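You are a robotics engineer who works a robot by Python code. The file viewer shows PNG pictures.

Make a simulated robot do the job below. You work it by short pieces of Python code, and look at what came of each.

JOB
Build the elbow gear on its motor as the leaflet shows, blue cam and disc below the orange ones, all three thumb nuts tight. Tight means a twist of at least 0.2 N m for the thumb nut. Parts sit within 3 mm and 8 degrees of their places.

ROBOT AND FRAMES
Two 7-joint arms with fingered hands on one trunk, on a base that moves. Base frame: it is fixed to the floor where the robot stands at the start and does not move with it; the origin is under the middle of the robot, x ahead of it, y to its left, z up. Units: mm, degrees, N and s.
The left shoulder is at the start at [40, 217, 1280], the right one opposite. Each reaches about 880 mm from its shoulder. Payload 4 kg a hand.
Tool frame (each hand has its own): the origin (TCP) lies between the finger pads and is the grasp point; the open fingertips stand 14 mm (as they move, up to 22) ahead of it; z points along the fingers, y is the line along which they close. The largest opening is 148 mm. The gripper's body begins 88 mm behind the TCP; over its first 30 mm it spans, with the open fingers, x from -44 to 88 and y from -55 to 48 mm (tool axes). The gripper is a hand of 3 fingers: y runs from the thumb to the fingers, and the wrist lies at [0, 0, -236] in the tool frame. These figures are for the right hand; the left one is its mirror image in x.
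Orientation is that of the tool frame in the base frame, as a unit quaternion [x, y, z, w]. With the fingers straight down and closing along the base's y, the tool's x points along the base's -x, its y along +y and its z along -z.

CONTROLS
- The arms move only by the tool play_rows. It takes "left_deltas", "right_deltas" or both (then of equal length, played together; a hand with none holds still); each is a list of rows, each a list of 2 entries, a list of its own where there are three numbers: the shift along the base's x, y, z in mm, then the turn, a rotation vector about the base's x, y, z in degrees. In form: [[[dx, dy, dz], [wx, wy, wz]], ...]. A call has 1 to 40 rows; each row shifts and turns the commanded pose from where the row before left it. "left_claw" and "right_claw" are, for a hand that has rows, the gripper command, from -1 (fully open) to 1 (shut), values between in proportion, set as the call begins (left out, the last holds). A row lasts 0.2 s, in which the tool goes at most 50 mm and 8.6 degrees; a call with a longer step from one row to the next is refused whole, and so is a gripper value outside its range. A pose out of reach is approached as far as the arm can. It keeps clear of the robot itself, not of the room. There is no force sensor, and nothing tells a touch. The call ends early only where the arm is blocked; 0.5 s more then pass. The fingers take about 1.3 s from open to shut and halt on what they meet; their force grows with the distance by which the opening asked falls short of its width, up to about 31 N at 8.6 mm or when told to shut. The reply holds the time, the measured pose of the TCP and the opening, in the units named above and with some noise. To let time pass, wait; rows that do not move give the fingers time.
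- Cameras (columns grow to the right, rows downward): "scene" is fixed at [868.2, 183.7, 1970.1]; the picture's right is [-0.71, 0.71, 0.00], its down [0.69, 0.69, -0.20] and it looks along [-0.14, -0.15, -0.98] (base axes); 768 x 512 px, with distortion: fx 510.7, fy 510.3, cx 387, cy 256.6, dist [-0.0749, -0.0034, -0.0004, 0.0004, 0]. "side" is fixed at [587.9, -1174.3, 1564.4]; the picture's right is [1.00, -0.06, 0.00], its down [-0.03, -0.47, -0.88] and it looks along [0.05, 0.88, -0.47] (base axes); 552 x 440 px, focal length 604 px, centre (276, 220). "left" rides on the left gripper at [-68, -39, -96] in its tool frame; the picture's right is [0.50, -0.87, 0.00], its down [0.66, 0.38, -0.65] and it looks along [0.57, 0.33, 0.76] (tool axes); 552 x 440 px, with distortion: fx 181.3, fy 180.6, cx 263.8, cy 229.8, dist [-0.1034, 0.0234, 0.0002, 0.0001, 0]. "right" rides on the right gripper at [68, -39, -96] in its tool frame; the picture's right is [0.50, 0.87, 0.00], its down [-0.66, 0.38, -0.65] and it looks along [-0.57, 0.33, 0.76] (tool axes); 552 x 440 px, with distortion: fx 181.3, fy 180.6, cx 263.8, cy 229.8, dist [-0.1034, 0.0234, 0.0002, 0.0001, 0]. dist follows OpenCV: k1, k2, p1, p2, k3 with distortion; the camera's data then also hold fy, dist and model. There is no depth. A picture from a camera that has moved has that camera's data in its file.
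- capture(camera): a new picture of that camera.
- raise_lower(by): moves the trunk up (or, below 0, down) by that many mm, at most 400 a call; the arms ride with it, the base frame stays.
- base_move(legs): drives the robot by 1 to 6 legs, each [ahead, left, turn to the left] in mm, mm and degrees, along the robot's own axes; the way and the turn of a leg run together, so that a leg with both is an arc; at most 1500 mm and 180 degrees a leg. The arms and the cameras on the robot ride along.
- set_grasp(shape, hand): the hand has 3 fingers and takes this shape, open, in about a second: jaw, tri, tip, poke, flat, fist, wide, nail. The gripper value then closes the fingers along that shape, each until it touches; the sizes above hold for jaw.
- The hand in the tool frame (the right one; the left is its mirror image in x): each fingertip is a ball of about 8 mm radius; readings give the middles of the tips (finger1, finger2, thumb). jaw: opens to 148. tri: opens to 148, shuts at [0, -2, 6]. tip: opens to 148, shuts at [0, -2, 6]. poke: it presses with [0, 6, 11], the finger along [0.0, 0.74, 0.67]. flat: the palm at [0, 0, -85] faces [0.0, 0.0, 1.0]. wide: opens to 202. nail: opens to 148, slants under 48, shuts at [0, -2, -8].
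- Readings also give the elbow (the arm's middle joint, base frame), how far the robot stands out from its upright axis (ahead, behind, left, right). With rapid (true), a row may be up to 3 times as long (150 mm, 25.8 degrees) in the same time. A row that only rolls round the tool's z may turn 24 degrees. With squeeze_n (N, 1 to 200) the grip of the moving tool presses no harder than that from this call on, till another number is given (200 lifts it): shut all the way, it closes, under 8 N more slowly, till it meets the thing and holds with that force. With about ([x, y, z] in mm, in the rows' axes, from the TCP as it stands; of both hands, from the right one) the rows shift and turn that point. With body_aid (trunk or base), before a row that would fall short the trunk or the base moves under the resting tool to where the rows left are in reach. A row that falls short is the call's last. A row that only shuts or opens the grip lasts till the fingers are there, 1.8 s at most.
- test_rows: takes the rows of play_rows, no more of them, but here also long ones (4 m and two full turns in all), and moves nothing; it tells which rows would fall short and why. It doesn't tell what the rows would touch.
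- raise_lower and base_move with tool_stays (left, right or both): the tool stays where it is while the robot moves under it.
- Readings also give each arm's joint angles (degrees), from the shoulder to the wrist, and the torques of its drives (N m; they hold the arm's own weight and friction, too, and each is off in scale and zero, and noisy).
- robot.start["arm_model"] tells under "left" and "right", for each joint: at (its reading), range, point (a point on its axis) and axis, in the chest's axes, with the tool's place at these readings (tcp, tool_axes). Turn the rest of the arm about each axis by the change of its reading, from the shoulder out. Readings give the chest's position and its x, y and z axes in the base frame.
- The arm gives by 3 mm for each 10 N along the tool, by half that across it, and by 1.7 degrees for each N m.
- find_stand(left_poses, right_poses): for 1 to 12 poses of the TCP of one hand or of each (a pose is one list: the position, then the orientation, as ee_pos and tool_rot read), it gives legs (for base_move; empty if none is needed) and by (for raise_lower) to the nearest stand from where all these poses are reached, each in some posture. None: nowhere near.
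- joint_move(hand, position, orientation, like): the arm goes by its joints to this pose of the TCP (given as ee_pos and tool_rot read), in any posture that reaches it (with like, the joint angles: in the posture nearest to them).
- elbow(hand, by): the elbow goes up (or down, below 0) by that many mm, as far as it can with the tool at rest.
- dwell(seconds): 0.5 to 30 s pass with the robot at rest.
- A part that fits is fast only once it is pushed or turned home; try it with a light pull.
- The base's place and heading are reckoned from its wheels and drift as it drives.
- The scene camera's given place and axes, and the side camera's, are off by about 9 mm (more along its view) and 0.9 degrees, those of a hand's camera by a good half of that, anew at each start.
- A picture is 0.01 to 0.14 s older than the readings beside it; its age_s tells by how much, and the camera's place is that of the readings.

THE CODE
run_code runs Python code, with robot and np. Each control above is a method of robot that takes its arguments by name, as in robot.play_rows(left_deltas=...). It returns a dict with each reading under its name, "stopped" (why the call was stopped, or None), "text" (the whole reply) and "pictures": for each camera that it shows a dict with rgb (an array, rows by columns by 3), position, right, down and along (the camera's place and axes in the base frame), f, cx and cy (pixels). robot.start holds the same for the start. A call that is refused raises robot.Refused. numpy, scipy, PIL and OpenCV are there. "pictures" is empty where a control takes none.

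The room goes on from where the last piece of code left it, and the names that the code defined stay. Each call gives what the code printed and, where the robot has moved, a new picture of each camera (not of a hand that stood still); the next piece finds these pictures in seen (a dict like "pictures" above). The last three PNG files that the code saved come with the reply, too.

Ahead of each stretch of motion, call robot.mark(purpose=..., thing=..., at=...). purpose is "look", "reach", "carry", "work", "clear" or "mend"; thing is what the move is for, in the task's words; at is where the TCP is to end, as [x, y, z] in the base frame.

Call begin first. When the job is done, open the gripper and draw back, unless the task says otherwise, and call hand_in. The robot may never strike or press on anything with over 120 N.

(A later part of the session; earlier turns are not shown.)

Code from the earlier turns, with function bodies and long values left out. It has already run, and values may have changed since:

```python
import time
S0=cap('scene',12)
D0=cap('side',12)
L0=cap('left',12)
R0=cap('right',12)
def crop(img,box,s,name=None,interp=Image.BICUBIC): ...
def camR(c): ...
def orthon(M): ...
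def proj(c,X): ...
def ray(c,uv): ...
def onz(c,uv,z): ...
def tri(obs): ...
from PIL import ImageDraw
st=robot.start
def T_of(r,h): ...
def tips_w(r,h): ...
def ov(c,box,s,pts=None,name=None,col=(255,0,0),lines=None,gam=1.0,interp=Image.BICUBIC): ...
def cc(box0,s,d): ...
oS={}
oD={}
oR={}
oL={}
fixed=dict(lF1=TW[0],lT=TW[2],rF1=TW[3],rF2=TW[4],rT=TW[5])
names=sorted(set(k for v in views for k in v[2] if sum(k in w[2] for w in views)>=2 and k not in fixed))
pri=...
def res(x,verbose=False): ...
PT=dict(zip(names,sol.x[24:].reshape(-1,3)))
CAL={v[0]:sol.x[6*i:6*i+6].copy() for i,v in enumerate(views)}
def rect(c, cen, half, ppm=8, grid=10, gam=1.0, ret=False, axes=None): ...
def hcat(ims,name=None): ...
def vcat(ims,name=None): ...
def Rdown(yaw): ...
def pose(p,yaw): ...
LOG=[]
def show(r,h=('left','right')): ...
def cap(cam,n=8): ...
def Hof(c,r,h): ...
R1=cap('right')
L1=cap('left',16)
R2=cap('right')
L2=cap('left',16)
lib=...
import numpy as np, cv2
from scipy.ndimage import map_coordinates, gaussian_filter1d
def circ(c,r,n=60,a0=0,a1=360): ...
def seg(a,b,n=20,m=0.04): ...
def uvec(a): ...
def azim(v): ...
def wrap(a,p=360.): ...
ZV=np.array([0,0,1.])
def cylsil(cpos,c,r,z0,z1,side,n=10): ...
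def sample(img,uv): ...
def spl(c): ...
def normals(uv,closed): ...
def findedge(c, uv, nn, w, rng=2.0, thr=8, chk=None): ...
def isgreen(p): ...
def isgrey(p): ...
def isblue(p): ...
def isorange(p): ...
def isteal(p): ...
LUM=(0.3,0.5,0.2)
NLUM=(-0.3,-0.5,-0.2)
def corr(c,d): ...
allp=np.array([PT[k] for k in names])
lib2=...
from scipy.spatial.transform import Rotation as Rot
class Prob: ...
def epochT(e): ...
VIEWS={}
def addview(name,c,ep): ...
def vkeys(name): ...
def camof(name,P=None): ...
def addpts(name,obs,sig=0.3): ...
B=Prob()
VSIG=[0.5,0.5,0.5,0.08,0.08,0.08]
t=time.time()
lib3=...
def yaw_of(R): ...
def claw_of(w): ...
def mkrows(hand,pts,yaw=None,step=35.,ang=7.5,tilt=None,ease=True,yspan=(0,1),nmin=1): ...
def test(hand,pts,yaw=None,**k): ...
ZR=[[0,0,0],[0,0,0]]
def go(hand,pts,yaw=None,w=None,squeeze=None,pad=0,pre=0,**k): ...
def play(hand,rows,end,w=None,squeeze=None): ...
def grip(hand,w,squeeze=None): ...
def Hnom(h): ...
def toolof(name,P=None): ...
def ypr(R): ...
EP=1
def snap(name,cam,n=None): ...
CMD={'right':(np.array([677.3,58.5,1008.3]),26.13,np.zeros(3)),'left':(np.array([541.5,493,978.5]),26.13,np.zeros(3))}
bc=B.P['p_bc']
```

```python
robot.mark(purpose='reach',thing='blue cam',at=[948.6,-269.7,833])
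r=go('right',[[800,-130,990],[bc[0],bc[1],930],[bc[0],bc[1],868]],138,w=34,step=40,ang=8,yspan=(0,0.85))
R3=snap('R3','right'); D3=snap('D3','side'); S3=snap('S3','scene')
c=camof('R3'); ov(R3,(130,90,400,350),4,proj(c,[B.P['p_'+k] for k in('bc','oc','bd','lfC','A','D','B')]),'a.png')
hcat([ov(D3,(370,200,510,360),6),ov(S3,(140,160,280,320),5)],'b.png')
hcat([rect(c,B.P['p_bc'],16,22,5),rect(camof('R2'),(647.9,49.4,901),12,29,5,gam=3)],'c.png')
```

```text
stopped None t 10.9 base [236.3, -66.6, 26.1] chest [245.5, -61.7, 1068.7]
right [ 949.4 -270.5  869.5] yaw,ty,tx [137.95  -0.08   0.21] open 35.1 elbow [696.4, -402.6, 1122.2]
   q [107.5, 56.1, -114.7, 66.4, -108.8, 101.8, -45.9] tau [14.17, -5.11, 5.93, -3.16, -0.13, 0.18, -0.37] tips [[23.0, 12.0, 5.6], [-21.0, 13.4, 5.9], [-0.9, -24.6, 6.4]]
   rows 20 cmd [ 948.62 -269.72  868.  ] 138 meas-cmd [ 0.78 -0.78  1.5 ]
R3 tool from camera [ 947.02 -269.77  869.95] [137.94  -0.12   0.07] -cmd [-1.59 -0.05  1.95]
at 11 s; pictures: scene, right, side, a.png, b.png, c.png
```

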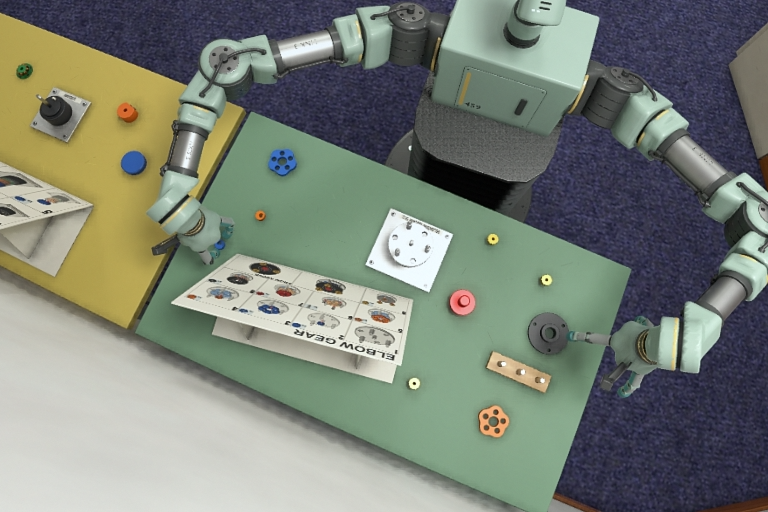

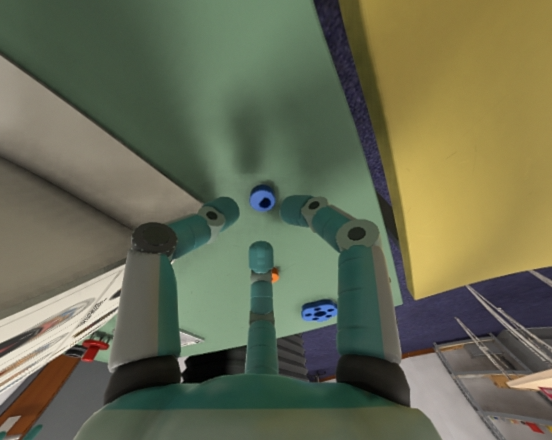

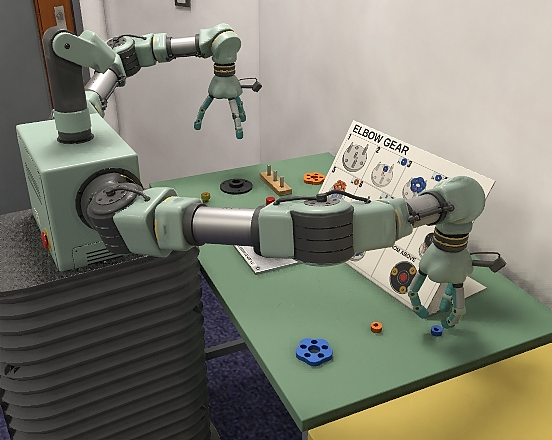

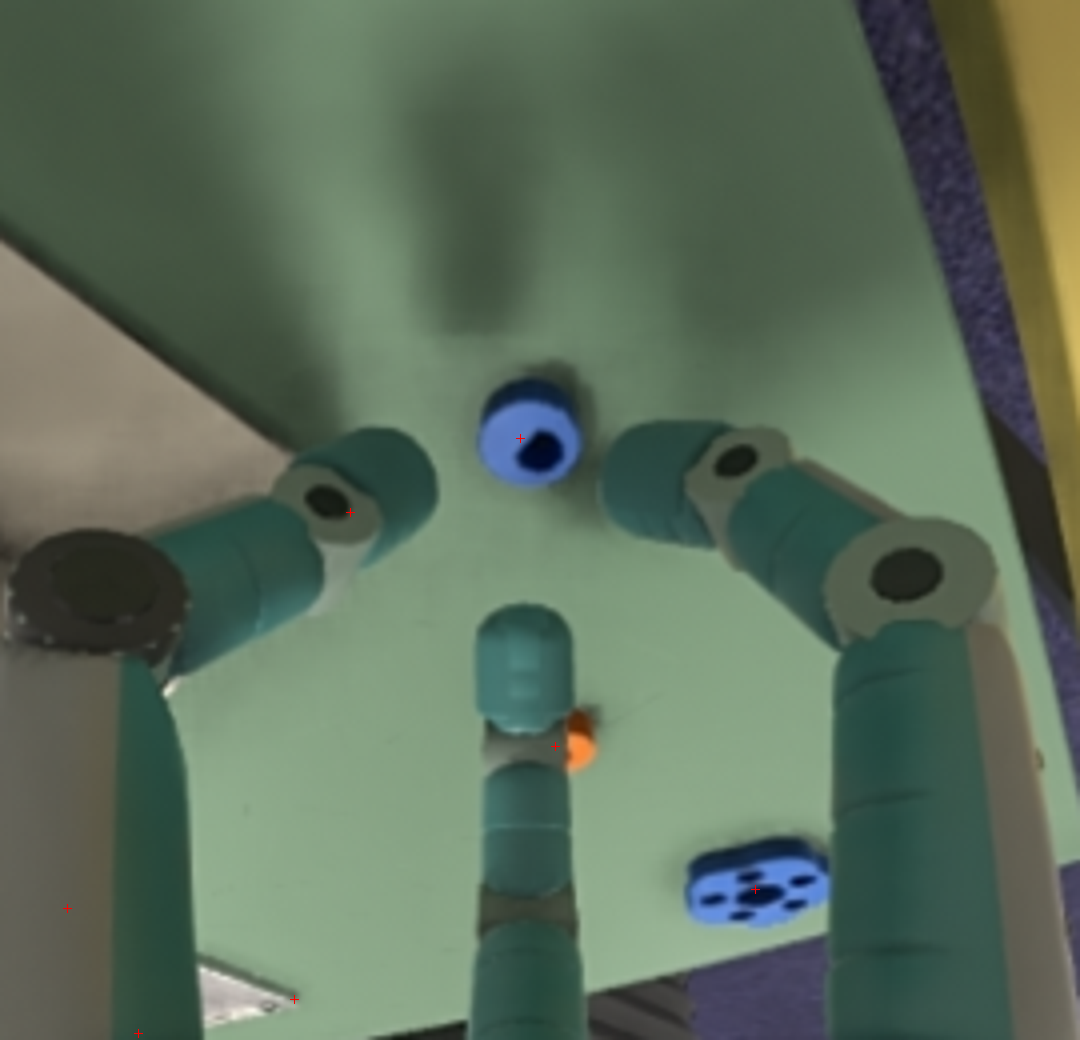

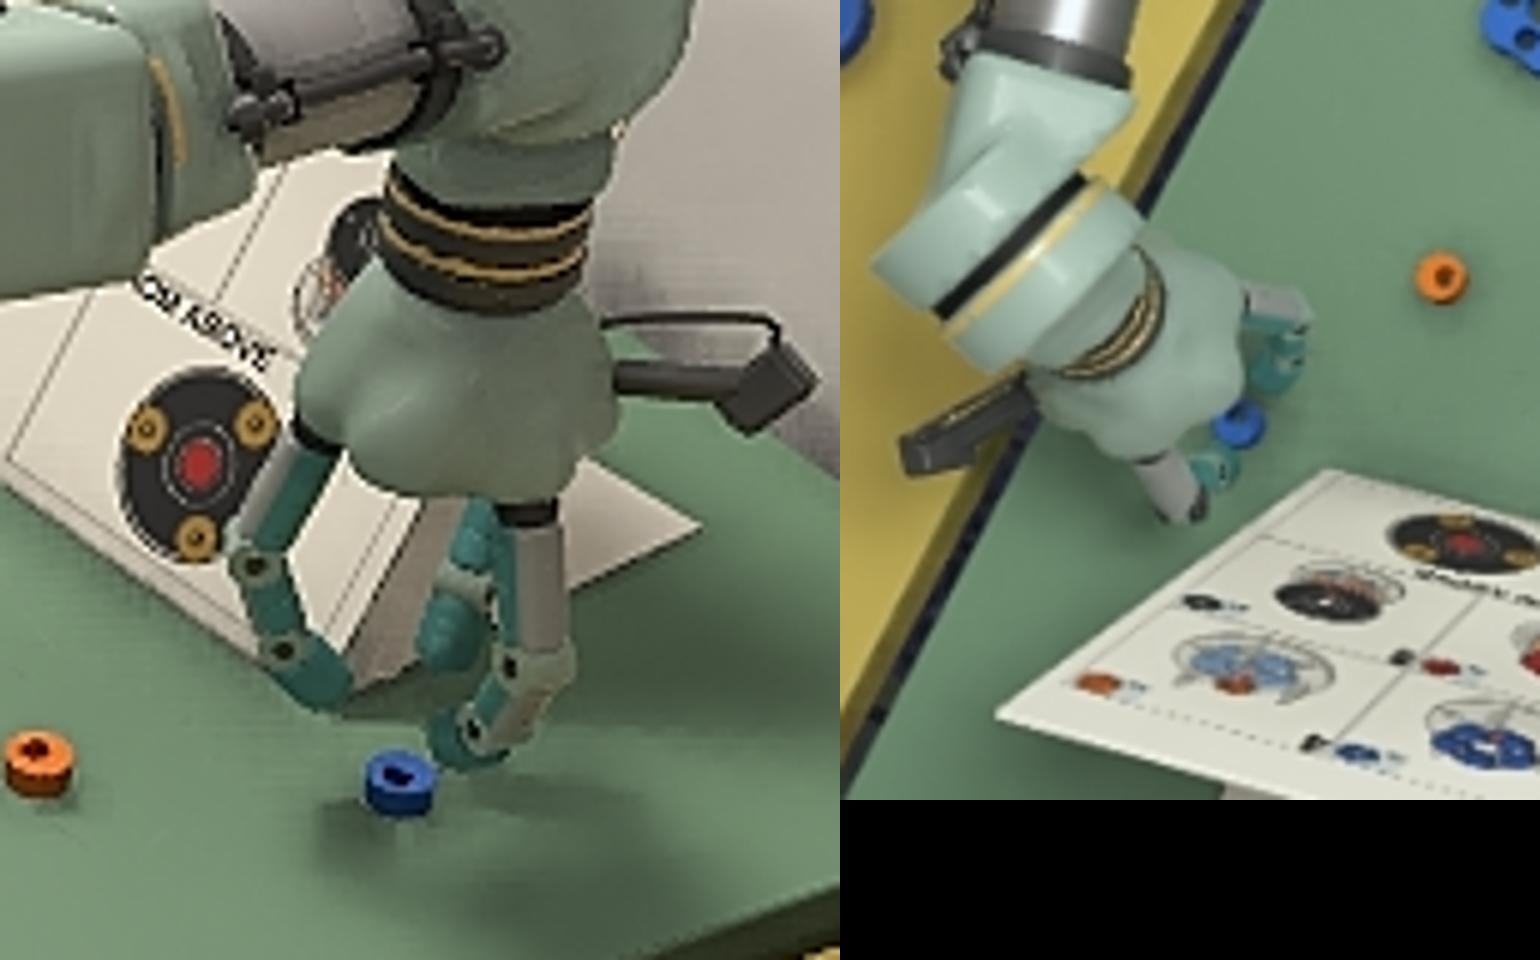

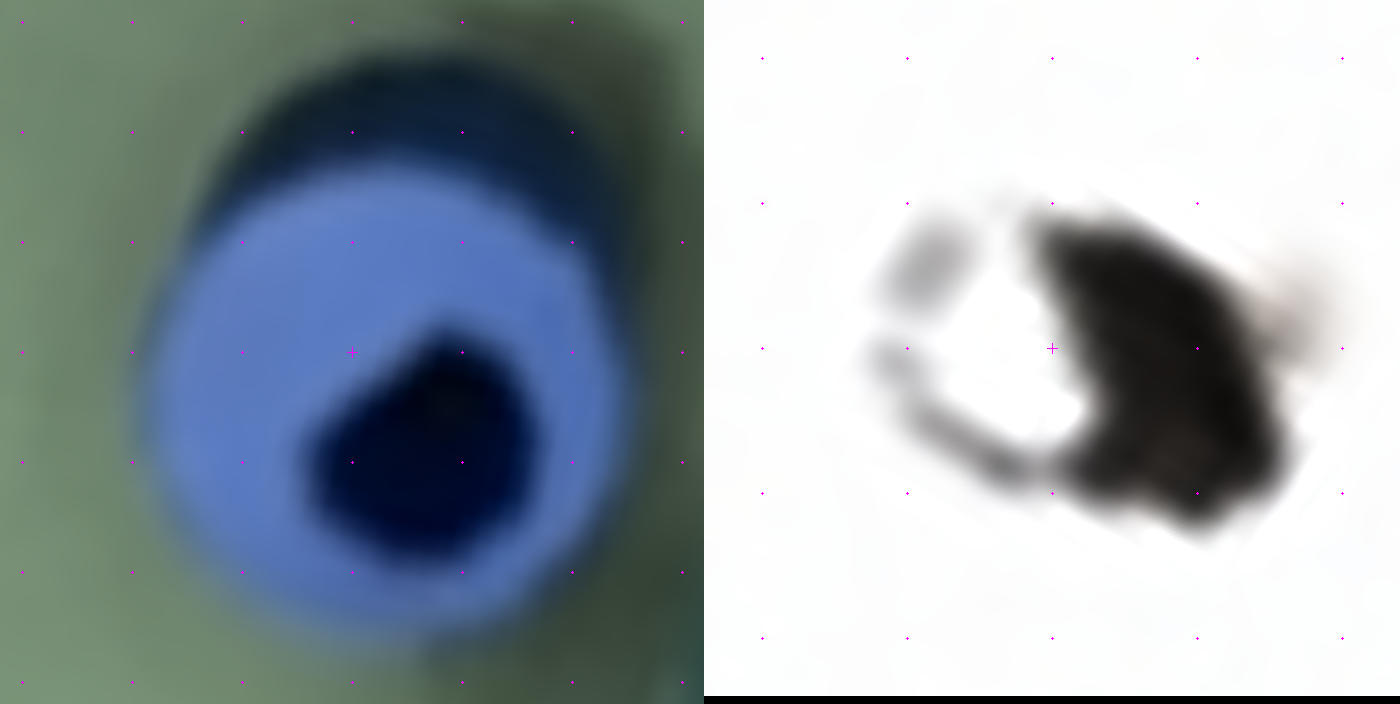

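```python
lib4=r'''
EDG={}
def addedge(name,tag,keys,fn,w=LUM,closed=False,chk=None,rng=2.0,thr=8,sig=0.25,flip=False,sel=None,center=None):
    """fn(P,cam)->3D points; normal points to the right of the run seen from above, or away from center(P)"""
    c=camof(name); X=fn(B.P,c); dep=(X-c['position'])@c['along']; uv=proj(c,X); nn=normals(uv,closed)
    if center is not None:
        o=proj(c,center(B.P,X)); nn*=np.sign(((uv-o)*nn).sum(1))[:,None]
    if flip: nn=-nn
    rr=np.linalg.norm(X-c['position'],axis=1)
    H,W=c['rgb'].shape[:2]; ins=(dep>0.42*rr)&(uv[:,0]>4)&(uv[:,0]<W-4)&(uv[:,1]>4)&(uv[:,1]<H-4)
    if sel is not None: ins&=sel(X,c,uv)
    B.terms.pop(('e',name,tag),None); EDG.pop((name,tag),None)
    if ins.sum()<3: return 0
    i=np.where(ins)[0]; e,ok=findedge(VIEWS[name],uv[i],nn[i],w,rng,thr,chk); i=i[ok]; e=e[ok]; n=nn[i]
    if len(i)<3: return 0
    sp=np.median(np.linalg.norm(np.diff(uv,axis=0),axis=1)); s=sig*max(1,np.sqrt(2.0/sp))*max(1,(len(i)/12.)**0.25)
    def f(P):
        q=camof(name,P); return ((proj(q,fn(P,q)[i])-e)*n).sum(1)/s
    B.term(('e',name,tag),vkeys(name)+list(keys),f); EDG[(name,tag)]=(fn,e,s,closed); return len(i)
def edgerep(name):
    print(name,' '.join('%s:%d %+.2f/%.2f'%(t,len(v[1]),np.median(B.terms[('e',n,t)][1](B.P))*v[2],np.std(B.terms[('e',n,t)][1](B.P))*v[2]) for (n,t),v in EDG.items() if n==name))
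def edgeov(name,box,s,gam=1.0,extra=()):
    c=camof(name); im=ov(c,box,s,gam=gam); d=ImageDraw.Draw(im)
    for X in extra:
        d.line([((u-box[0])*s,(v-box[1])*s) for u,v in proj(c,X)],fill=(0,255,255))
    for (n,t),(fn,e,_,cl) in EDG.items():
        if n!=name: continue
        uv=proj(c,fn(B.P,c)); uv=np.vstack([uv,uv[:1]]) if cl else uv
        d.line([((u-box[0])*s,(v-box[1])*s) for u,v in uv],fill=(255,0,0))
        for u,v in e:
            U=(u-box[0])*s; V=(v-box[1])*s; d.ellipse([U-1.5,V-1.5,U+1.5,V+1.5],fill=(255,255,0))
    return im
def mpt(P,r,a,z): return np.array([P['mot'][0],P['mot'][1],0])+r*uvec(P['mot'][2]+a)+z*ZV
def stud(P,k,z=0): return mpt(P,P['ring'][0],-30+120*k,z)
def hole(P,k,z=0): return mpt(P,P['ring'][0],-90+120*k,z)
def pcorner(P,k): return mpt(P,P['plate'][0]*2**.5,-135+90*k,P['zpl'][0])
def hid_by_flange(X,c,m=2):
    P=B.P; out=np.zeros(len(X),bool)
    for z in (P['zm'][0],P['zm'][0]-12):
        t=(z-X[:,2])/(c['position'][2]-X[:,2]); Y=X+(c['position']-X)*t[:,None]
        out|=np.linalg.norm(Y[:,:2]-P['mot'][:2],axis=1)<P['flr'][0]+m
    return out
def hid_by_cyl(X,c,cen,r,z0,z1):
    out=np.zeros(len(X),bool)
    for z in np.linspace(z0,z1,14):
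        t=(z-X[:,2])/(c['position'][2]-X[:,2]); Y=X+(c['position']-X)*t[:,None]
        out|=(t>0)&(np.linalg.norm(Y[:,:2]-np.array(cen)[:2],axis=1)<r)
    return out
def hid_by_studs(X,c,skip=-1):
    P=B.P; out=np.zeros(len(X),bool)
    for k in range(3):
        if k!=skip: out|=hid_by_cyl(X,c,stud(P,k),6.5,P['zm'][0],P['zm'][0]+32)|hid_by_cyl(X,c,stud(P,k),4,P['zm'][0]+30,P['zm'][0]+50)
    return out
def motor_edges(name,rng=2.0,parts='pfhs',mask=None):
    m=(lambda X,c,uv:np.ones(len(X),bool)) if mask is None else mask
    if 'p' in parts:
      for k in range(4):
        addedge(name,'pl%d'%k,['mot','plate','zpl'],lambda P,c,k=k:seg(pcorner(P,k),pcorner(P,k+1),50),(0.5,0,0.5),chk=lambda a,b:isgrey(a)&(a[:,0]>110)&~isteal(b)&(b[:,1]>b[:,0]*1.04),rng=rng,
            sel=lambda X,c,uv:m(X,c,uv)&~hid_by_flange(X,c)&~hid_by_studs(X,c),center=lambda P,X:mpt(P,0,0,P['zpl'][0]))
    if 'f' in parts:
        addedge(name,'fl',['mot','flr','zm'],lambda P,c:circ(mpt(P,0,0,P['zm'][0]),P['flr'][0],90),(0.5,0,0.5),True,chk=lambda a,b:isgrey(a)&(a[:,0]>110)&~isteal(b),rng=rng,
            sel=lambda X,c,uv:m(X,c,uv)&~hid_by_studs(X,c),center=lambda P,X:mpt(P,0,0,P['zm'][0]),sig=0.3)
    for k in range(3):
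        if 'h' in parts:
            addedge(name,'h%d'%k,['mot','ring','rh','zm'],lambda P,c,k=k:circ(hole(P,k,P['zm'][0]),P['rh'][0],20),NLUM,True,chk=lambda a,b:isgrey(b)&(b[:,0]>110)&isgrey(a),rng=rng,
                sel=lambda X,c,uv:m(X,c,uv)&~hid_by_studs(X,c),center=lambda P,X,k=k:hole(P,k,P['zm'][0]),sig=0.3,thr=12)
        if 's' in parts:
          for sd in(-1,1):
            addedge(name,'s%d%+d'%(k,sd),['mot','ring','rs','zm'],lambda P,c,k=k,sd=sd:cylsil(c['position'],stud(P,k),P['rs'][0],P['zm'][0]+2,P['zm'][0]+26,sd),NLUM,chk=lambda a,b:isgrey(b)&(b[:,0]>110)&~isteal(a),rng=rng,
                sel=lambda X,c,uv,k=k:m(X,c,uv)&~hid_by_studs(X,c,k),center=lambda P,X,k=k:stud(P,k)+X[:,2:]*ZV,sig=0.3,thr=12)
def dshape(cen,ang,r,df,part,n=30):
    a=np.degrees(np.arccos(df/r))
    if part=='arc': return circ(cen,r,n,ang+a+12,ang+360-a-12)
    return seg(cen+r*uvec(ang-a),cen+r*uvec(ang+a),10,0.15)
'''
open('lib4.py','w').write(lib4); exec(lib4)
M=np.mean([B.P['p_h%d'%k] for k in(1,2,3)],0)
B.par('mot',[M[0],M[1],21.3]); B.par('ring',38); B.par('plate',79.3); B.par('zpl',827.6); B.par('zm',M[2]); B.par('flr',49); B.par('rh',5.8); B.par('rs',5); B.par('zt',821.6,3)
for k,n in enumerate('ADCB'): B.term(('tie',n),['mot','plate','zpl','p_'+n],lambda P,k=k,n=n:(pcorner(P,k)-P['p_'+n])/0.5)
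for k,n in enumerate(('h1','h3','h2')): B.term(('tie',n),['mot','ring','zm','p_'+n],lambda P,k=k,n=n:(hole(P,k,P['zm'][0])-P['p_'+n])/0.2)
addpts('R3',cc((130,90),4,dict(bd=(760,896),A=(296,1003),bc=(530,443))),0.4)
B.solve(it=4)
for n in ('S0','D0','R0','R1','R2','L1'): motor_edges(n,1.5)
t=time.time(); B.solve(it=5); print(time.time()-t)
for n in ('S0','D0','R0','R1','R2','L1'): edgerep(n)
for k in ('mot','ring','plate','zpl','zm','flr','rh','rs','he_right','he_left','p_bc','v_R3','v_R2','v_R1'): print(k,B.P[k],B.sd[k])
hcat([edgeov('R2',(195,30,360,205),4.5),edgeov('R0',(238,178,302,236),12)],'a.png')
hcat([edgeov('D0',(225,200,320,280),8),edgeov('S0',(360,202,458,298),7)],'b.png')
```

```text
2.899707078933716
S0 pl0:50 -0.80/0.08 pl1:50 +0.77/0.10 pl2:30 -1.50/0.09 pl3:28 +1.11/0.06 fl:70 -0.08/0.38 h0:20 -0.33/0.30 s0-1:10 +0.13/0.10 s0+1:10 -0.28/0.23 h1:15 -0.17/0.36 s1-1:10 +0.14/0.08 s1+1:8 +0.02/0.74 h2:16 -0.10/0.35 s2-1:10 -0.06/0.10 s2+1:10 -0.36/0.71
D0 pl0:50 -0.44/0.23 pl1:39 +0.34/0.06 pl2:15 -0.82/0.44 pl3:50 +0.86/0.08 fl:74 -0.19/0.21 h0:13 +0.24/0.17 s0-1:8 -0.44/0.11 s0+1:4 +0.11/0.05 h1:15 +0.18/0.17 s1+1:3 +0.14/0.07 h2:13 +0.19/0.21 s2-1:8 -0.37/0.06 s2+1:10 +0.09/0.01
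R0 pl0:50 -0.84/0.18 pl1:15 +0.12/0.22 pl2:50 -1.05/0.11 pl3:50 +0.47/0.15 fl:67 -0.21/0.27 h0:20 +0.21/0.11 s0-1:9 -0.30/0.21 s0+1:5 +0.10/0.06 h1:20 +0.41/0.11 s1-1:10 -0.15/0.21 s1+1:10 -0.01/0.15 h2:20 +0.32/0.22 s2-1:9 -0.00/0.16 s2+1:10 +0.26/0.06
R1 pl0:50 -0.54/0.09 pl1:50 +0.34/0.11 pl2:3 -1.77/0.02 pl3:7 +1.36/0.01 fl:29 +0.31/0.31 h0:14 -0.13/0.36 s0-1:10 -0.47/0.77 s0+1:10 +0.59/0.02 h1:8 -0.43/0.11 s1-1:10 -0.13/0.13 s1+1:10 +0.43/0.07 h2:5 -0.77/0.22 s2-1:10 +0.20/0.05 s2+1:10 +0.22/0.05
R2 pl0:6 -1.19/0.03 pl1:45 +0.24/0.10 fl:33 +0.08/0.28 h0:20 -0.34/0.18 s0-1:10 -0.17/0.09 s0+1:10 -0.16/0.07 h1:14 -0.09/0.14 s1-1:10 +0.18/0.26 s1+1:10 +0.23/0.15 h2:12 -0.03/0.20 s2-1:10 -0.01/0.28 s2+1:10 -0.05/0.12
L1 pl1:3 +1.44/0.02 pl3:48 +0.20/0.12 fl:42 -0.66/0.53 h1:19 +0.44/0.31 s1-1:9 +0.19/0.16 s1+1:5 -0.44/0.12 h2:20 +0.30/0.38 s2-1:6 +0.13/0.13
mot [648.82  48.51  21.25] [0.67 0.6  0.11]
ring [37.89] [0.08]
plate [76.49] [0.13]
zpl [826.35] [1.14]
zm [881.52] [1.08]
flr [48.89] [0.1]
rh [5.95] [0.05]
rs [5.26] [0.05]
he_right [ 0.88 -8.48 -3.   -0.72  0.05  0.85] [0.71 0.92 0.76 0.07 0.09 0.09]
he_left [-0.8  -0.84 -9.19 -0.34  0.48  0.9 ] [1.13 0.99 1.26 0.11 0.11 0.11]
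p_bc [ 950.71 -270.24  830.27] [0.77 0.7  1.3 ]
v_R3 [-0.28 -0.39  0.42  0.13  0.02 -0.02] [0.49 0.47 0.48 0.07 0.07 0.07]
v_R2 [-0.06  0.93 -0.73 -0.21 -0.04 -0.07] [0.41 0.41 0.38 0.06 0.06 0.06]
v_R1 [ 0.07 -0.01 -0.58 -0.07  0.    0.11] [0.42 0.42 0.4  0.06 0.06 0.06]
at 11 s; pictures: a.png, b.png
```

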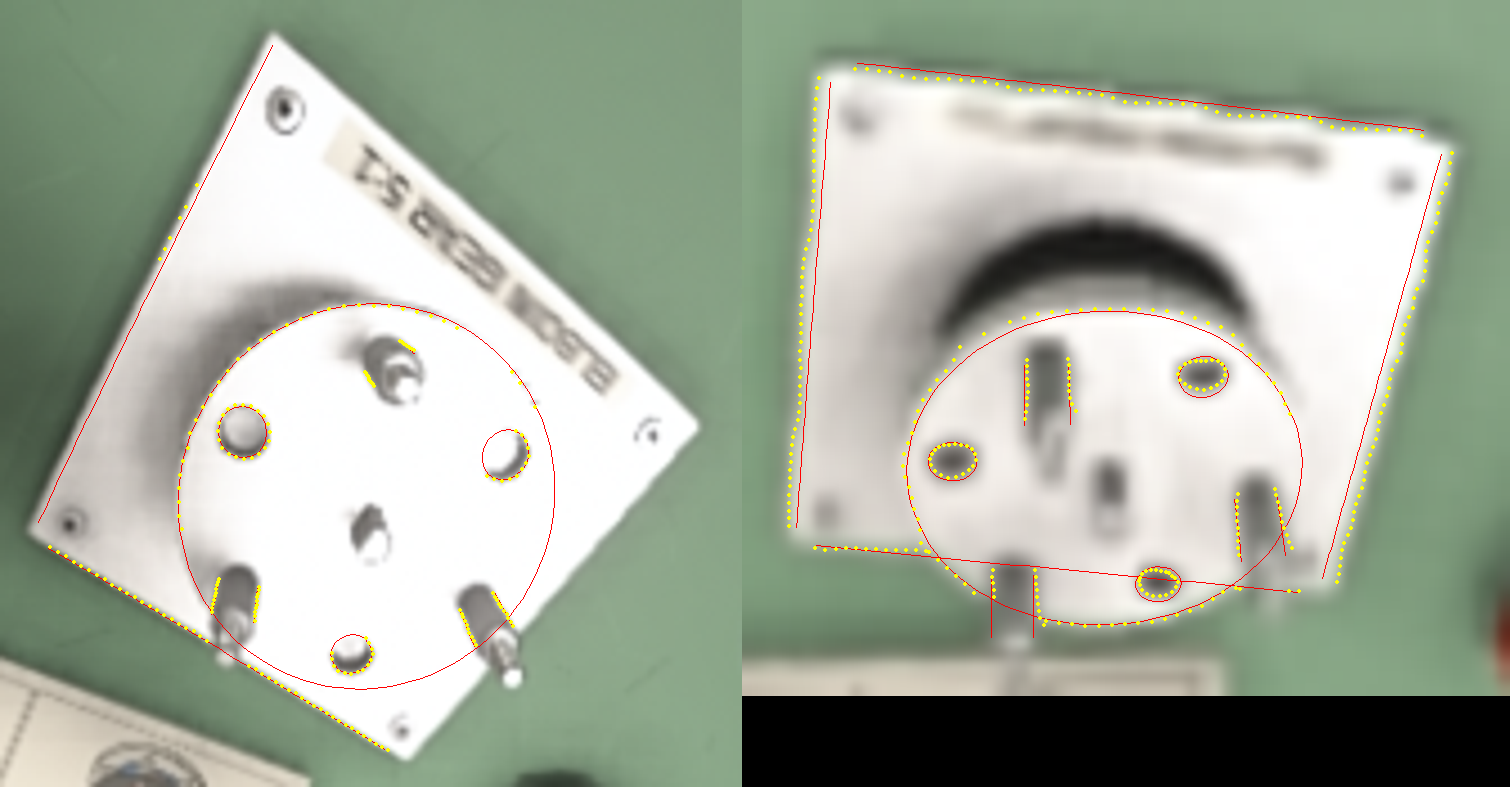

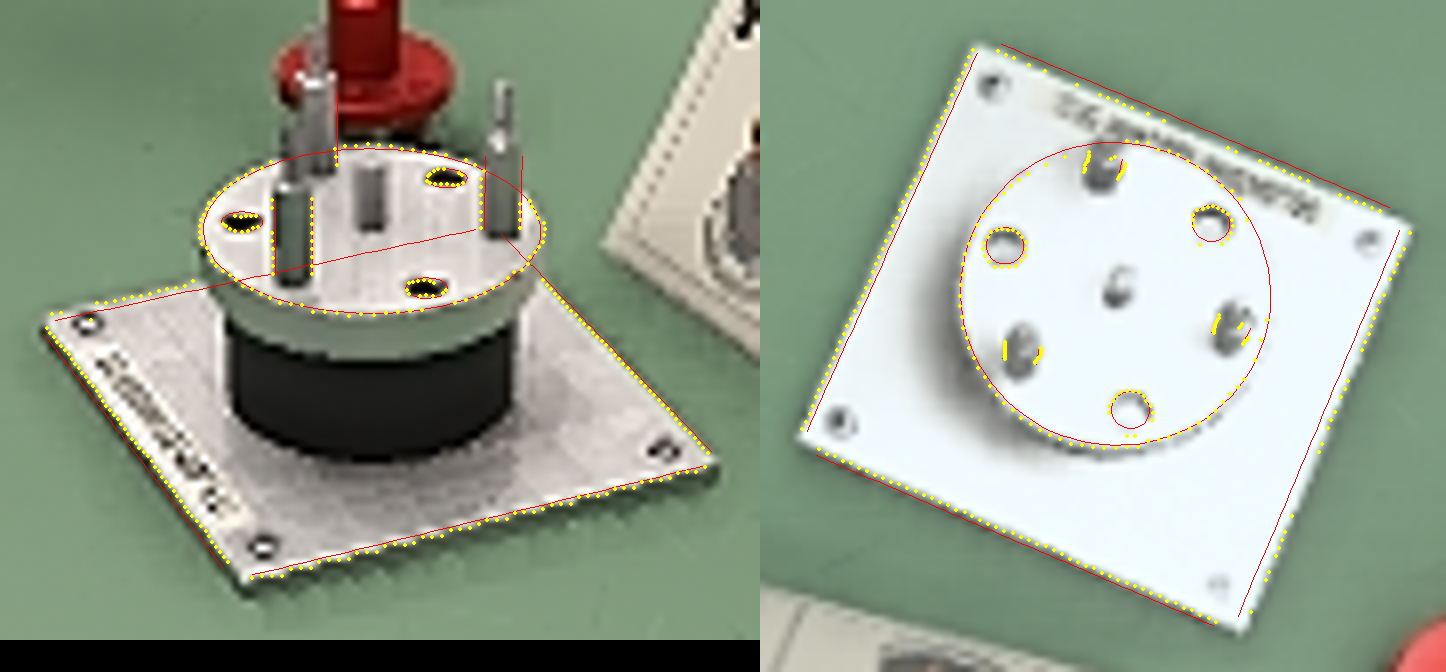

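```python
lib5=r'''
def pcorner(P,k):
    a,b,c,d=P['plate']; u,v=[(-a,-c),(b,-c),(b,d),(-a,d)][k%4]
    return mpt(P,u,0,P['zpl'][0])+v*uvec(P['mot'][2]+90)
def addedge(name,tag,keys,fn,w=LUM,closed=False,chk=None,rng=2.0,thr=8,sig=0.25,flip=False,sel=None,center=None):
    c=camof(name); X=fn(B.P,c); dep=(X-c['position'])@c['along']; uv=proj(c,X); nn=normals(uv,closed)
    if center is not None:
        o=proj(c,center(B.P,X)); nn*=np.sign(((uv-o)*nn).sum(1))[:,None]
    if flip: nn=-nn
    rr=np.linalg.norm(X-c['position'],axis=1)
    H,W=c['rgb'].shape[:2]; ins=(dep>0.42*rr)&(uv[:,0]>4)&(uv[:,0]<W-4)&(uv[:,1]>4)&(uv[:,1]<H-4)
    if sel is not None: ins&=sel(X,c,uv)
    B.terms.pop(('e',name,tag),None); EDG.pop((name,tag),None)
    if ins.sum()<3: return 0
    i=np.where(ins)[0]; e,ok=findedge(VIEWS[name],uv[i],nn[i],w,rng,thr,chk); i=i[ok]; e=e[ok]; n=nn[i]
    if len(i)<3: return 0
    ww=np.abs(np.array(w if w is not None else LUM,float)); ww/=ww.sum()
    la=(np.clip(sample(spl(VIEWS[name]),e-1.5*n),1,255)@ww)**2.2; lb=(np.clip(sample(spl(VIEWS[name]),e+1.5*n),1,255)@ww)**2.2
    con=(la-lb)/(la+lb); eb='eb_'+c['cam']
    if eb not in B.P: B.par(eb,0,0.3)
    sp=np.median(np.linalg.norm(np.diff(uv,axis=0),axis=1)); s=sig*max(1,np.sqrt(2.0/sp))*max(1,(len(i)/12.)**0.25)
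    def f(P):
        q=camof(name,P); return (((proj(q,fn(P,q)[i])-e)*n).sum(1)+P[eb][0]*con)/s
    B.term(('e',name,tag),vkeys(name)+list(keys)+[eb],f); EDG[(name,tag)]=(fn,e,s,closed); return len(i)
def dropedges(name,pre=''):
    for k in [k for k in EDG if k[0]==name and k[1].startswith(pre)]: EDG.pop(k); B.terms.pop(('e',)+k,None)
def facing(X,c,cen,lo=0.35):
    d=X[:,:2]-np.array(cen)[:2]; d/=np.linalg.norm(d,axis=1,keepdims=True); v=c['position'][:2]-np.array(cen)[:2]
    return d@v/np.linalg.norm(v)>lo
def notteal(a,b): return ~isteal(a)&~isteal(b)
def cam_edges(name,key,col,rng=1.5,mask=None,bottom=True,hole_=True):
    """B.P[key]=[x,y,ztop,flat azimuth] of the cam's outer circle; camg=[R,h,e,rh,df]"""
    m=(lambda X,c,uv:np.ones(len(X),bool)) if mask is None else mask
    w=(0,0,1) if col=='b' else (1,0,0); sg=1 if col=='b' else -1; isc=isblue if col=='b' else isorange
    cen=lambda P:P[key][:3]; hc=lambda P:P[key][:3]-sg*P['camg'][2]*uvec(P[key][3])
    addedge(name,key+'top',[key,'camg'],lambda P,c:circ(cen(P),P['camg'][0],48),w,True,lambda a,b:isc(a)&~isteal(b),rng,center=lambda P,X:cen(P),sig=0.2,sel=m)
    if bottom: addedge(name,key+'bot',[key,'camg'],lambda P,c:circ(cen(P)-P['camg'][1]*ZV,P['camg'][0],48),(0,-1,0),True,lambda a,b:~isteal(b)&~isteal(a),rng,thr=6,center=lambda P,X:cen(P)-P['camg'][1]*ZV,sel=lambda X,c,uv:m(X,c,uv)&facing(X,c,cen(B.P)),sig=0.3)
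    if hole_:
      for part in('arc','flat'):
        addedge(name,key+part,[key,'camg'],lambda P,c,part=part:dshape(hc(P),P[key][3],P['camg'][3],P['camg'][4],part),-np.array(w),False,lambda a,b:~isteal(b),rng,center=lambda P,X:hc(P),sig=0.15,sel=m)
'''
open('lib5.py','w').write(lib5); exec(lib5)
B.par('plate',[74,74,79,79]); B.P['he_right'][:]=[2.65,-4.84,-2.3,-.31,-.09,.88]
for n in ('S0','D0','R0','R1','R2','L1'): dropedges(n)
B.solve(it=6)
for it in range(2):
    for n in ('S0','D0','R0','R1','R2','L1'): motor_edges(n,1.5)
    B.solve(it=4)
B.par('camg',[11,9,2.5,5.3,3.3],[1,1,0.5,1,1]); B.par('bcam',np.r_[B.P['p_bc'],40]); B.par('ocam',np.r_[B.P['p_oc'],120],[50,50,50,10])
B.term(('tie','bc'),['bcam','p_bc'],lambda P:(P['bcam'][:3]-P['p_bc'])/0.3); B.term(('tie','oc'),['ocam','p_oc'],lambda P:(P['ocam'][:3]-P['p_oc'])/0.3)
B.term(('tie','bcz'),['bcam','camg','zt'],lambda P:(P['bcam'][2:3]-P['camg'][1]-P['zt'])/0.02); B.term(('tie','ocz'),['ocam','camg','zt'],lambda P:(P['ocam'][2:3]-P['camg'][1]-P['zt'])/0.02)
for it in range(2):
    cam_edges('R3','bcam','b'); cam_edges('D0','bcam','b',1.0,hole_=False); cam_edges('D0','ocam','o',1.0,hole_=False); cam_edges('S0','bcam','b',1.0,bottom=False,hole_=False); cam_edges('S0','ocam','o',1.0,bottom=False,hole_=False)
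    B.solve(it=4)
for n in ('S0','D0','R0','R1','R2','L1','R3'): edgerep(n)
for k in ('mot','ring','plate','zpl','zm','zt','flr','rh','rs','he_right','he_left','bcam','camg','v_R3','v_R2','v_R1','eb_right','eb_left','eb_side','eb_scene'): print(k,B.P[k],B.sd[k])
print(toolof('R3')[0])
hcat([edgeov('R3',(240,178,286,220),16),edgeov('D0',(425,318,450,343),26)],'a.png')
```

```text
S0 pl0:50 +0.03/0.10 pl1:50 +0.04/0.13 pl2:50 -0.00/0.13 pl3:50 +0.03/0.08 fl:68 -0.00/0.29 h0:20 -0.21/0.13 s0-1:10 +0.15/0.11 s0+1:10 +0.01/0.23 h1:16 -0.27/0.27 s1-1:10 +0.02/0.09 s1+1:7 +0.17/0.13 h2:17 -0.17/0.19 s2-1:10 -0.11/0.13 s2+1:9 -0.34/0.17 bcamtop:42 -0.36/0.39 ocamtop:48 -0.01/0.13
D0 pl0:50 -0.06/0.19 pl1:37 +0.00/0.06 pl2:14 +0.01/0.12 pl3:50 -0.02/0.09 fl:74 +0.01/0.19 h0:14 +0.10/0.14 s0-1:9 -0.33/0.39 s0+1:4 -0.05/0.06 h1:16 +0.01/0.12 s1+1:3 -0.08/0.08 h2:16 +0.03/0.17 s2-1:9 -0.20/0.05 s2+1:10 -0.15/0.01 bcamtop:37 +0.14/0.43 bcambot:19 +0.37/0.26 ocamtop:48 -0.01/0.15 ocambot:19 -0.02/0.15
R0 pl0:50 -0.04/0.16 pl1:15 -0.09/0.23 pl2:50 +0.10/0.10 pl3:50 -0.06/0.16 fl:67 -0.07/0.21 h0:20 -0.05/0.13 s0-1:8 -0.37/0.10 s0+1:5 -0.03/0.14 h1:20 +0.08/0.14 s1-1:10 -0.23/0.14 s1+1:10 -0.23/0.11 h2:20 +0.08/0.18 s2-1:10 -0.19/0.17 s2+1:10 +0.08/0.03
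R1 pl0:50 +0.03/0.07 pl1:50 -0.05/0.11 pl2:50 -0.02/0.09 pl3:50 -0.01/0.10 fl:29 +0.01/0.31 h0:14 -0.11/0.10 s0-1:5 -0.14/0.02 s0+1:10 +0.13/0.04 h1:9 +0.01/0.13 s1-1:10 -0.00/0.03 s1+1:8 +0.25/0.03 h2:6 -0.15/0.21 s2-1:10 +0.12/0.02 s2+1:10 +0.12/0.01
R2 pl0:50 +0.01/0.19 pl1:45 -0.04/0.07 pl2:43 -0.01/0.12 pl3:50 -0.04/0.15 fl:32 -0.00/0.21 h0:20 -0.21/0.18 s0-1:10 +0.02/0.10 s0+1:10 -0.17/0.08 h1:15 +0.14/0.16 s1-1:10 +0.28/0.19 s1+1:10 +0.20/0.12 h2:12 +0.09/0.10 s2-1:10 +0.15/0.12 s2+1:10 +0.10/0.08
L1 pl1:12 +0.12/0.14 pl2:50 +0.01/0.12 pl3:40 +0.05/0.15 fl:43 -0.21/0.48 h1:18 +0.21/0.30 s1-1:9 +0.25/0.21 s1+1:4 -0.32/0.13 h2:20 +0.07/0.24 s2-1:6 +0.04/0.19 s2+1:3 -0.01/0.22
R3 bcamtop:48 +0.11/0.21 bcambot:16 -0.16/0.16 bcamarc:30 -0.01/0.11 bcamflat:10 +0.00/0.05
mot [647.54  49.25  21.26] [0.57 0.57 0.1 ]
ring [37.86] [0.08]
plate [73.52 73.88 78.35 79.1 ] [0.16 0.16 0.16 0.17]
zpl [827.1] [1.03]
zm [881.3] [0.98]
zt [819.47] [1.12]
flr [48.75] [0.1]
rh [6.34] [0.05]
rs [5.66] [0.06]
he_right [ 2.31 -4.84 -2.16 -0.12 -0.04  0.91] [0.65 0.83 0.73 0.07 0.09 0.09]
he_left [ 0.99  1.3  -6.51  0.07  0.37  0.83] [1.11 0.97 1.2  0.11 0.11 0.11]
bcam [ 947.37 -271.09  830.93   38.86] [0.68 0.6  1.09 1.55]
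camg [10.36 11.46  2.52  5.59  3.77] [0.07 0.24 0.11 0.08 0.13]
v_R3 [-0.07 -0.16  0.26  0.03 -0.02 -0.  ] [0.48 0.47 0.47 0.07 0.07 0.07]
v_R2 [ 0.02  0.1  -0.31  0.05 -0.01 -0.06] [0.41 0.4  0.37 0.06 0.06 0.06]
v_R1 [-0.09 -0.01  0.21 -0.05  0.    0.07] [0.42 0.41 0.4  0.06 0.06 0.06]
eb_right [0.45] [0.05]
eb_left [0.83] [0.08]
eb_side [0.29] [0.05]
eb_scene [0.24] [0.06]
[ 947.04 -269.67  869.61]
at 11 s; pictures: a.png
```

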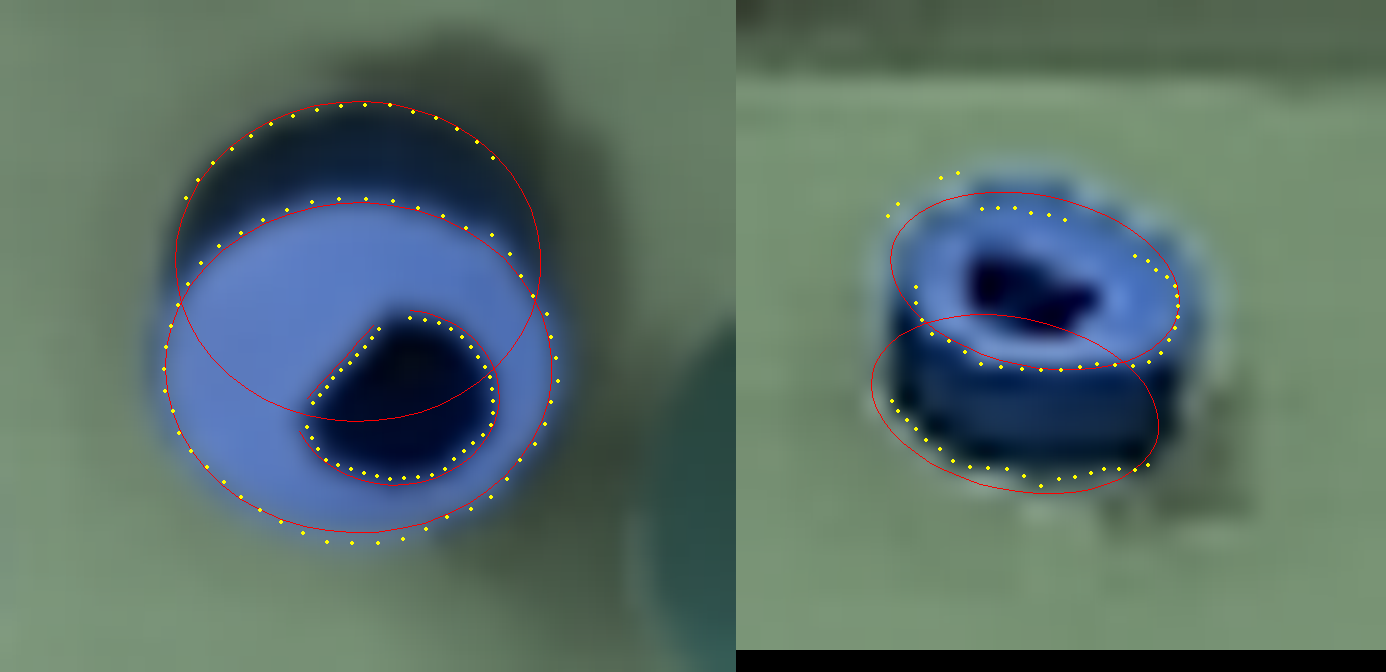

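```python
r=go('right',[[948.9,-271.0,834.3]],138,step=12)
R4=snap('R4','right'); D4=snap('D4','side')
hcat([edgeov('R4',(200,185,325,295),7,extra=[circ(B.P['bcam'][:3],11)]),ov(D4,(400,290,475,360),9)],'a.png')
```

```text
stopped None t 12.2 base [236.3, -66.6, 26.1] chest [245.6, -61.7, 1068.7]
right [ 947.4 -273.5  836.1] yaw,ty,tx [137.95  -0.04   0.11] open 35.1 elbow [698.7, -403.5, 1112.1]
   q [103.2, 56.7, -113.5, 66.8, -108.1, 97.4, -43.8] tau [13.61, -4.18, 6.59, -3.61, -0.05, 0.02, -0.35] tips [[23.0, 12.0, 5.6], [-21.0, 13.4, 5.9], [-0.9, -24.6, 6.4]]
   rows 4 cmd [ 948.9 -271.   834.3] 138 meas-cmd [-1.5 -2.5  1.8]
R4 tool from camera [ 946.75 -271.93  835.42] [137.92  -0.08   0.08] -cmd [-2.15 -0.93  1.12]
at 12 s; pictures: scene, right, side, a.png
```

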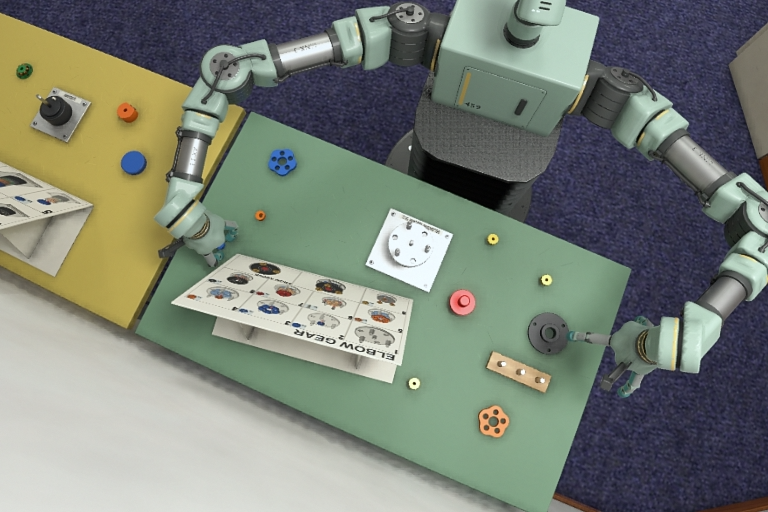

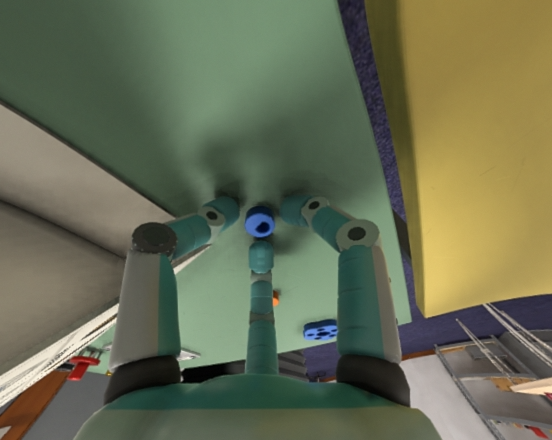

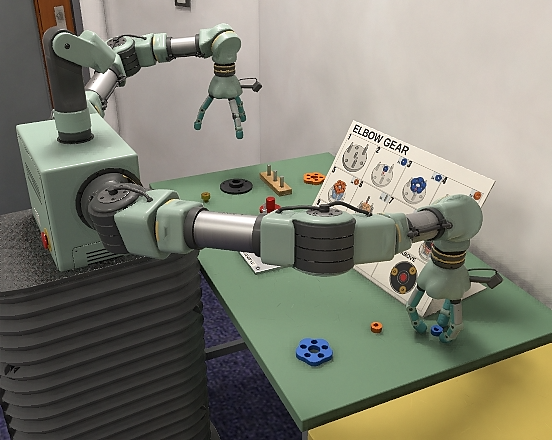

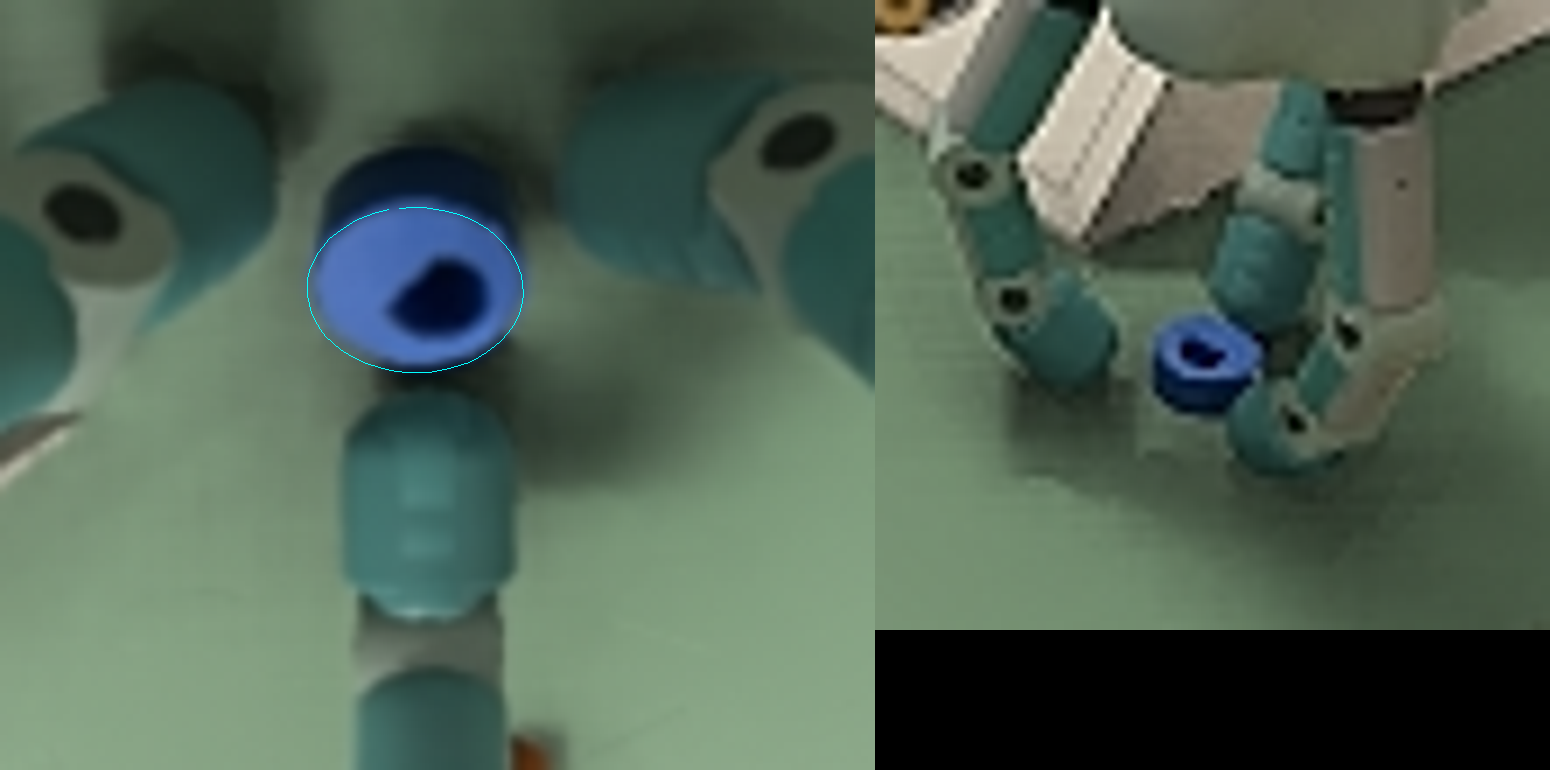

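```python
r=go('right',[[949.1,-270.6,833.7]],138,w=0,squeeze=15,pad=4)
R5=snap('R5','right'); D5=snap('D5','side')
hcat([edgeov('R5',(200,185,325,295),7,extra=[circ(B.P['bcam'][:3],11)]),ov(D5,(400,290,475,360),9,proj(camof('D5'),tips_w(r,'right')))],'a.png')
```

```text
stopped None t 14.4 base [236.3, -66.6, 26.1] chest [245.5, -61.7, 1068.7]
right [ 947.1 -273.4  835.6] yaw,ty,tx [137.95  -0.04   0.11] open 18.3 elbow [698.4, -401.6, 1108.0]
   q [103.1, 56.8, -113.5, 66.9, -108.1, 97.3, -43.7] tau [13.62, -3.17, 5.92, -3.79, -0.04, 0.14, -0.31] tips [[14.3, 9.0, 4.4], [-15.3, 7.9, 4.6], [0.1, -14.1, 5.0]]
   rows 5 cmd [ 949.1 -270.6  833.7] 138 meas-cmd [-2.  -2.8  1.9]
R5 tool from camera [ 947.41 -272.38  835.33] [138.04  -0.07   0.09] -cmd [-1.69 -1.78  1.63]
at 14 s; pictures: scene, right, side, a.png
```

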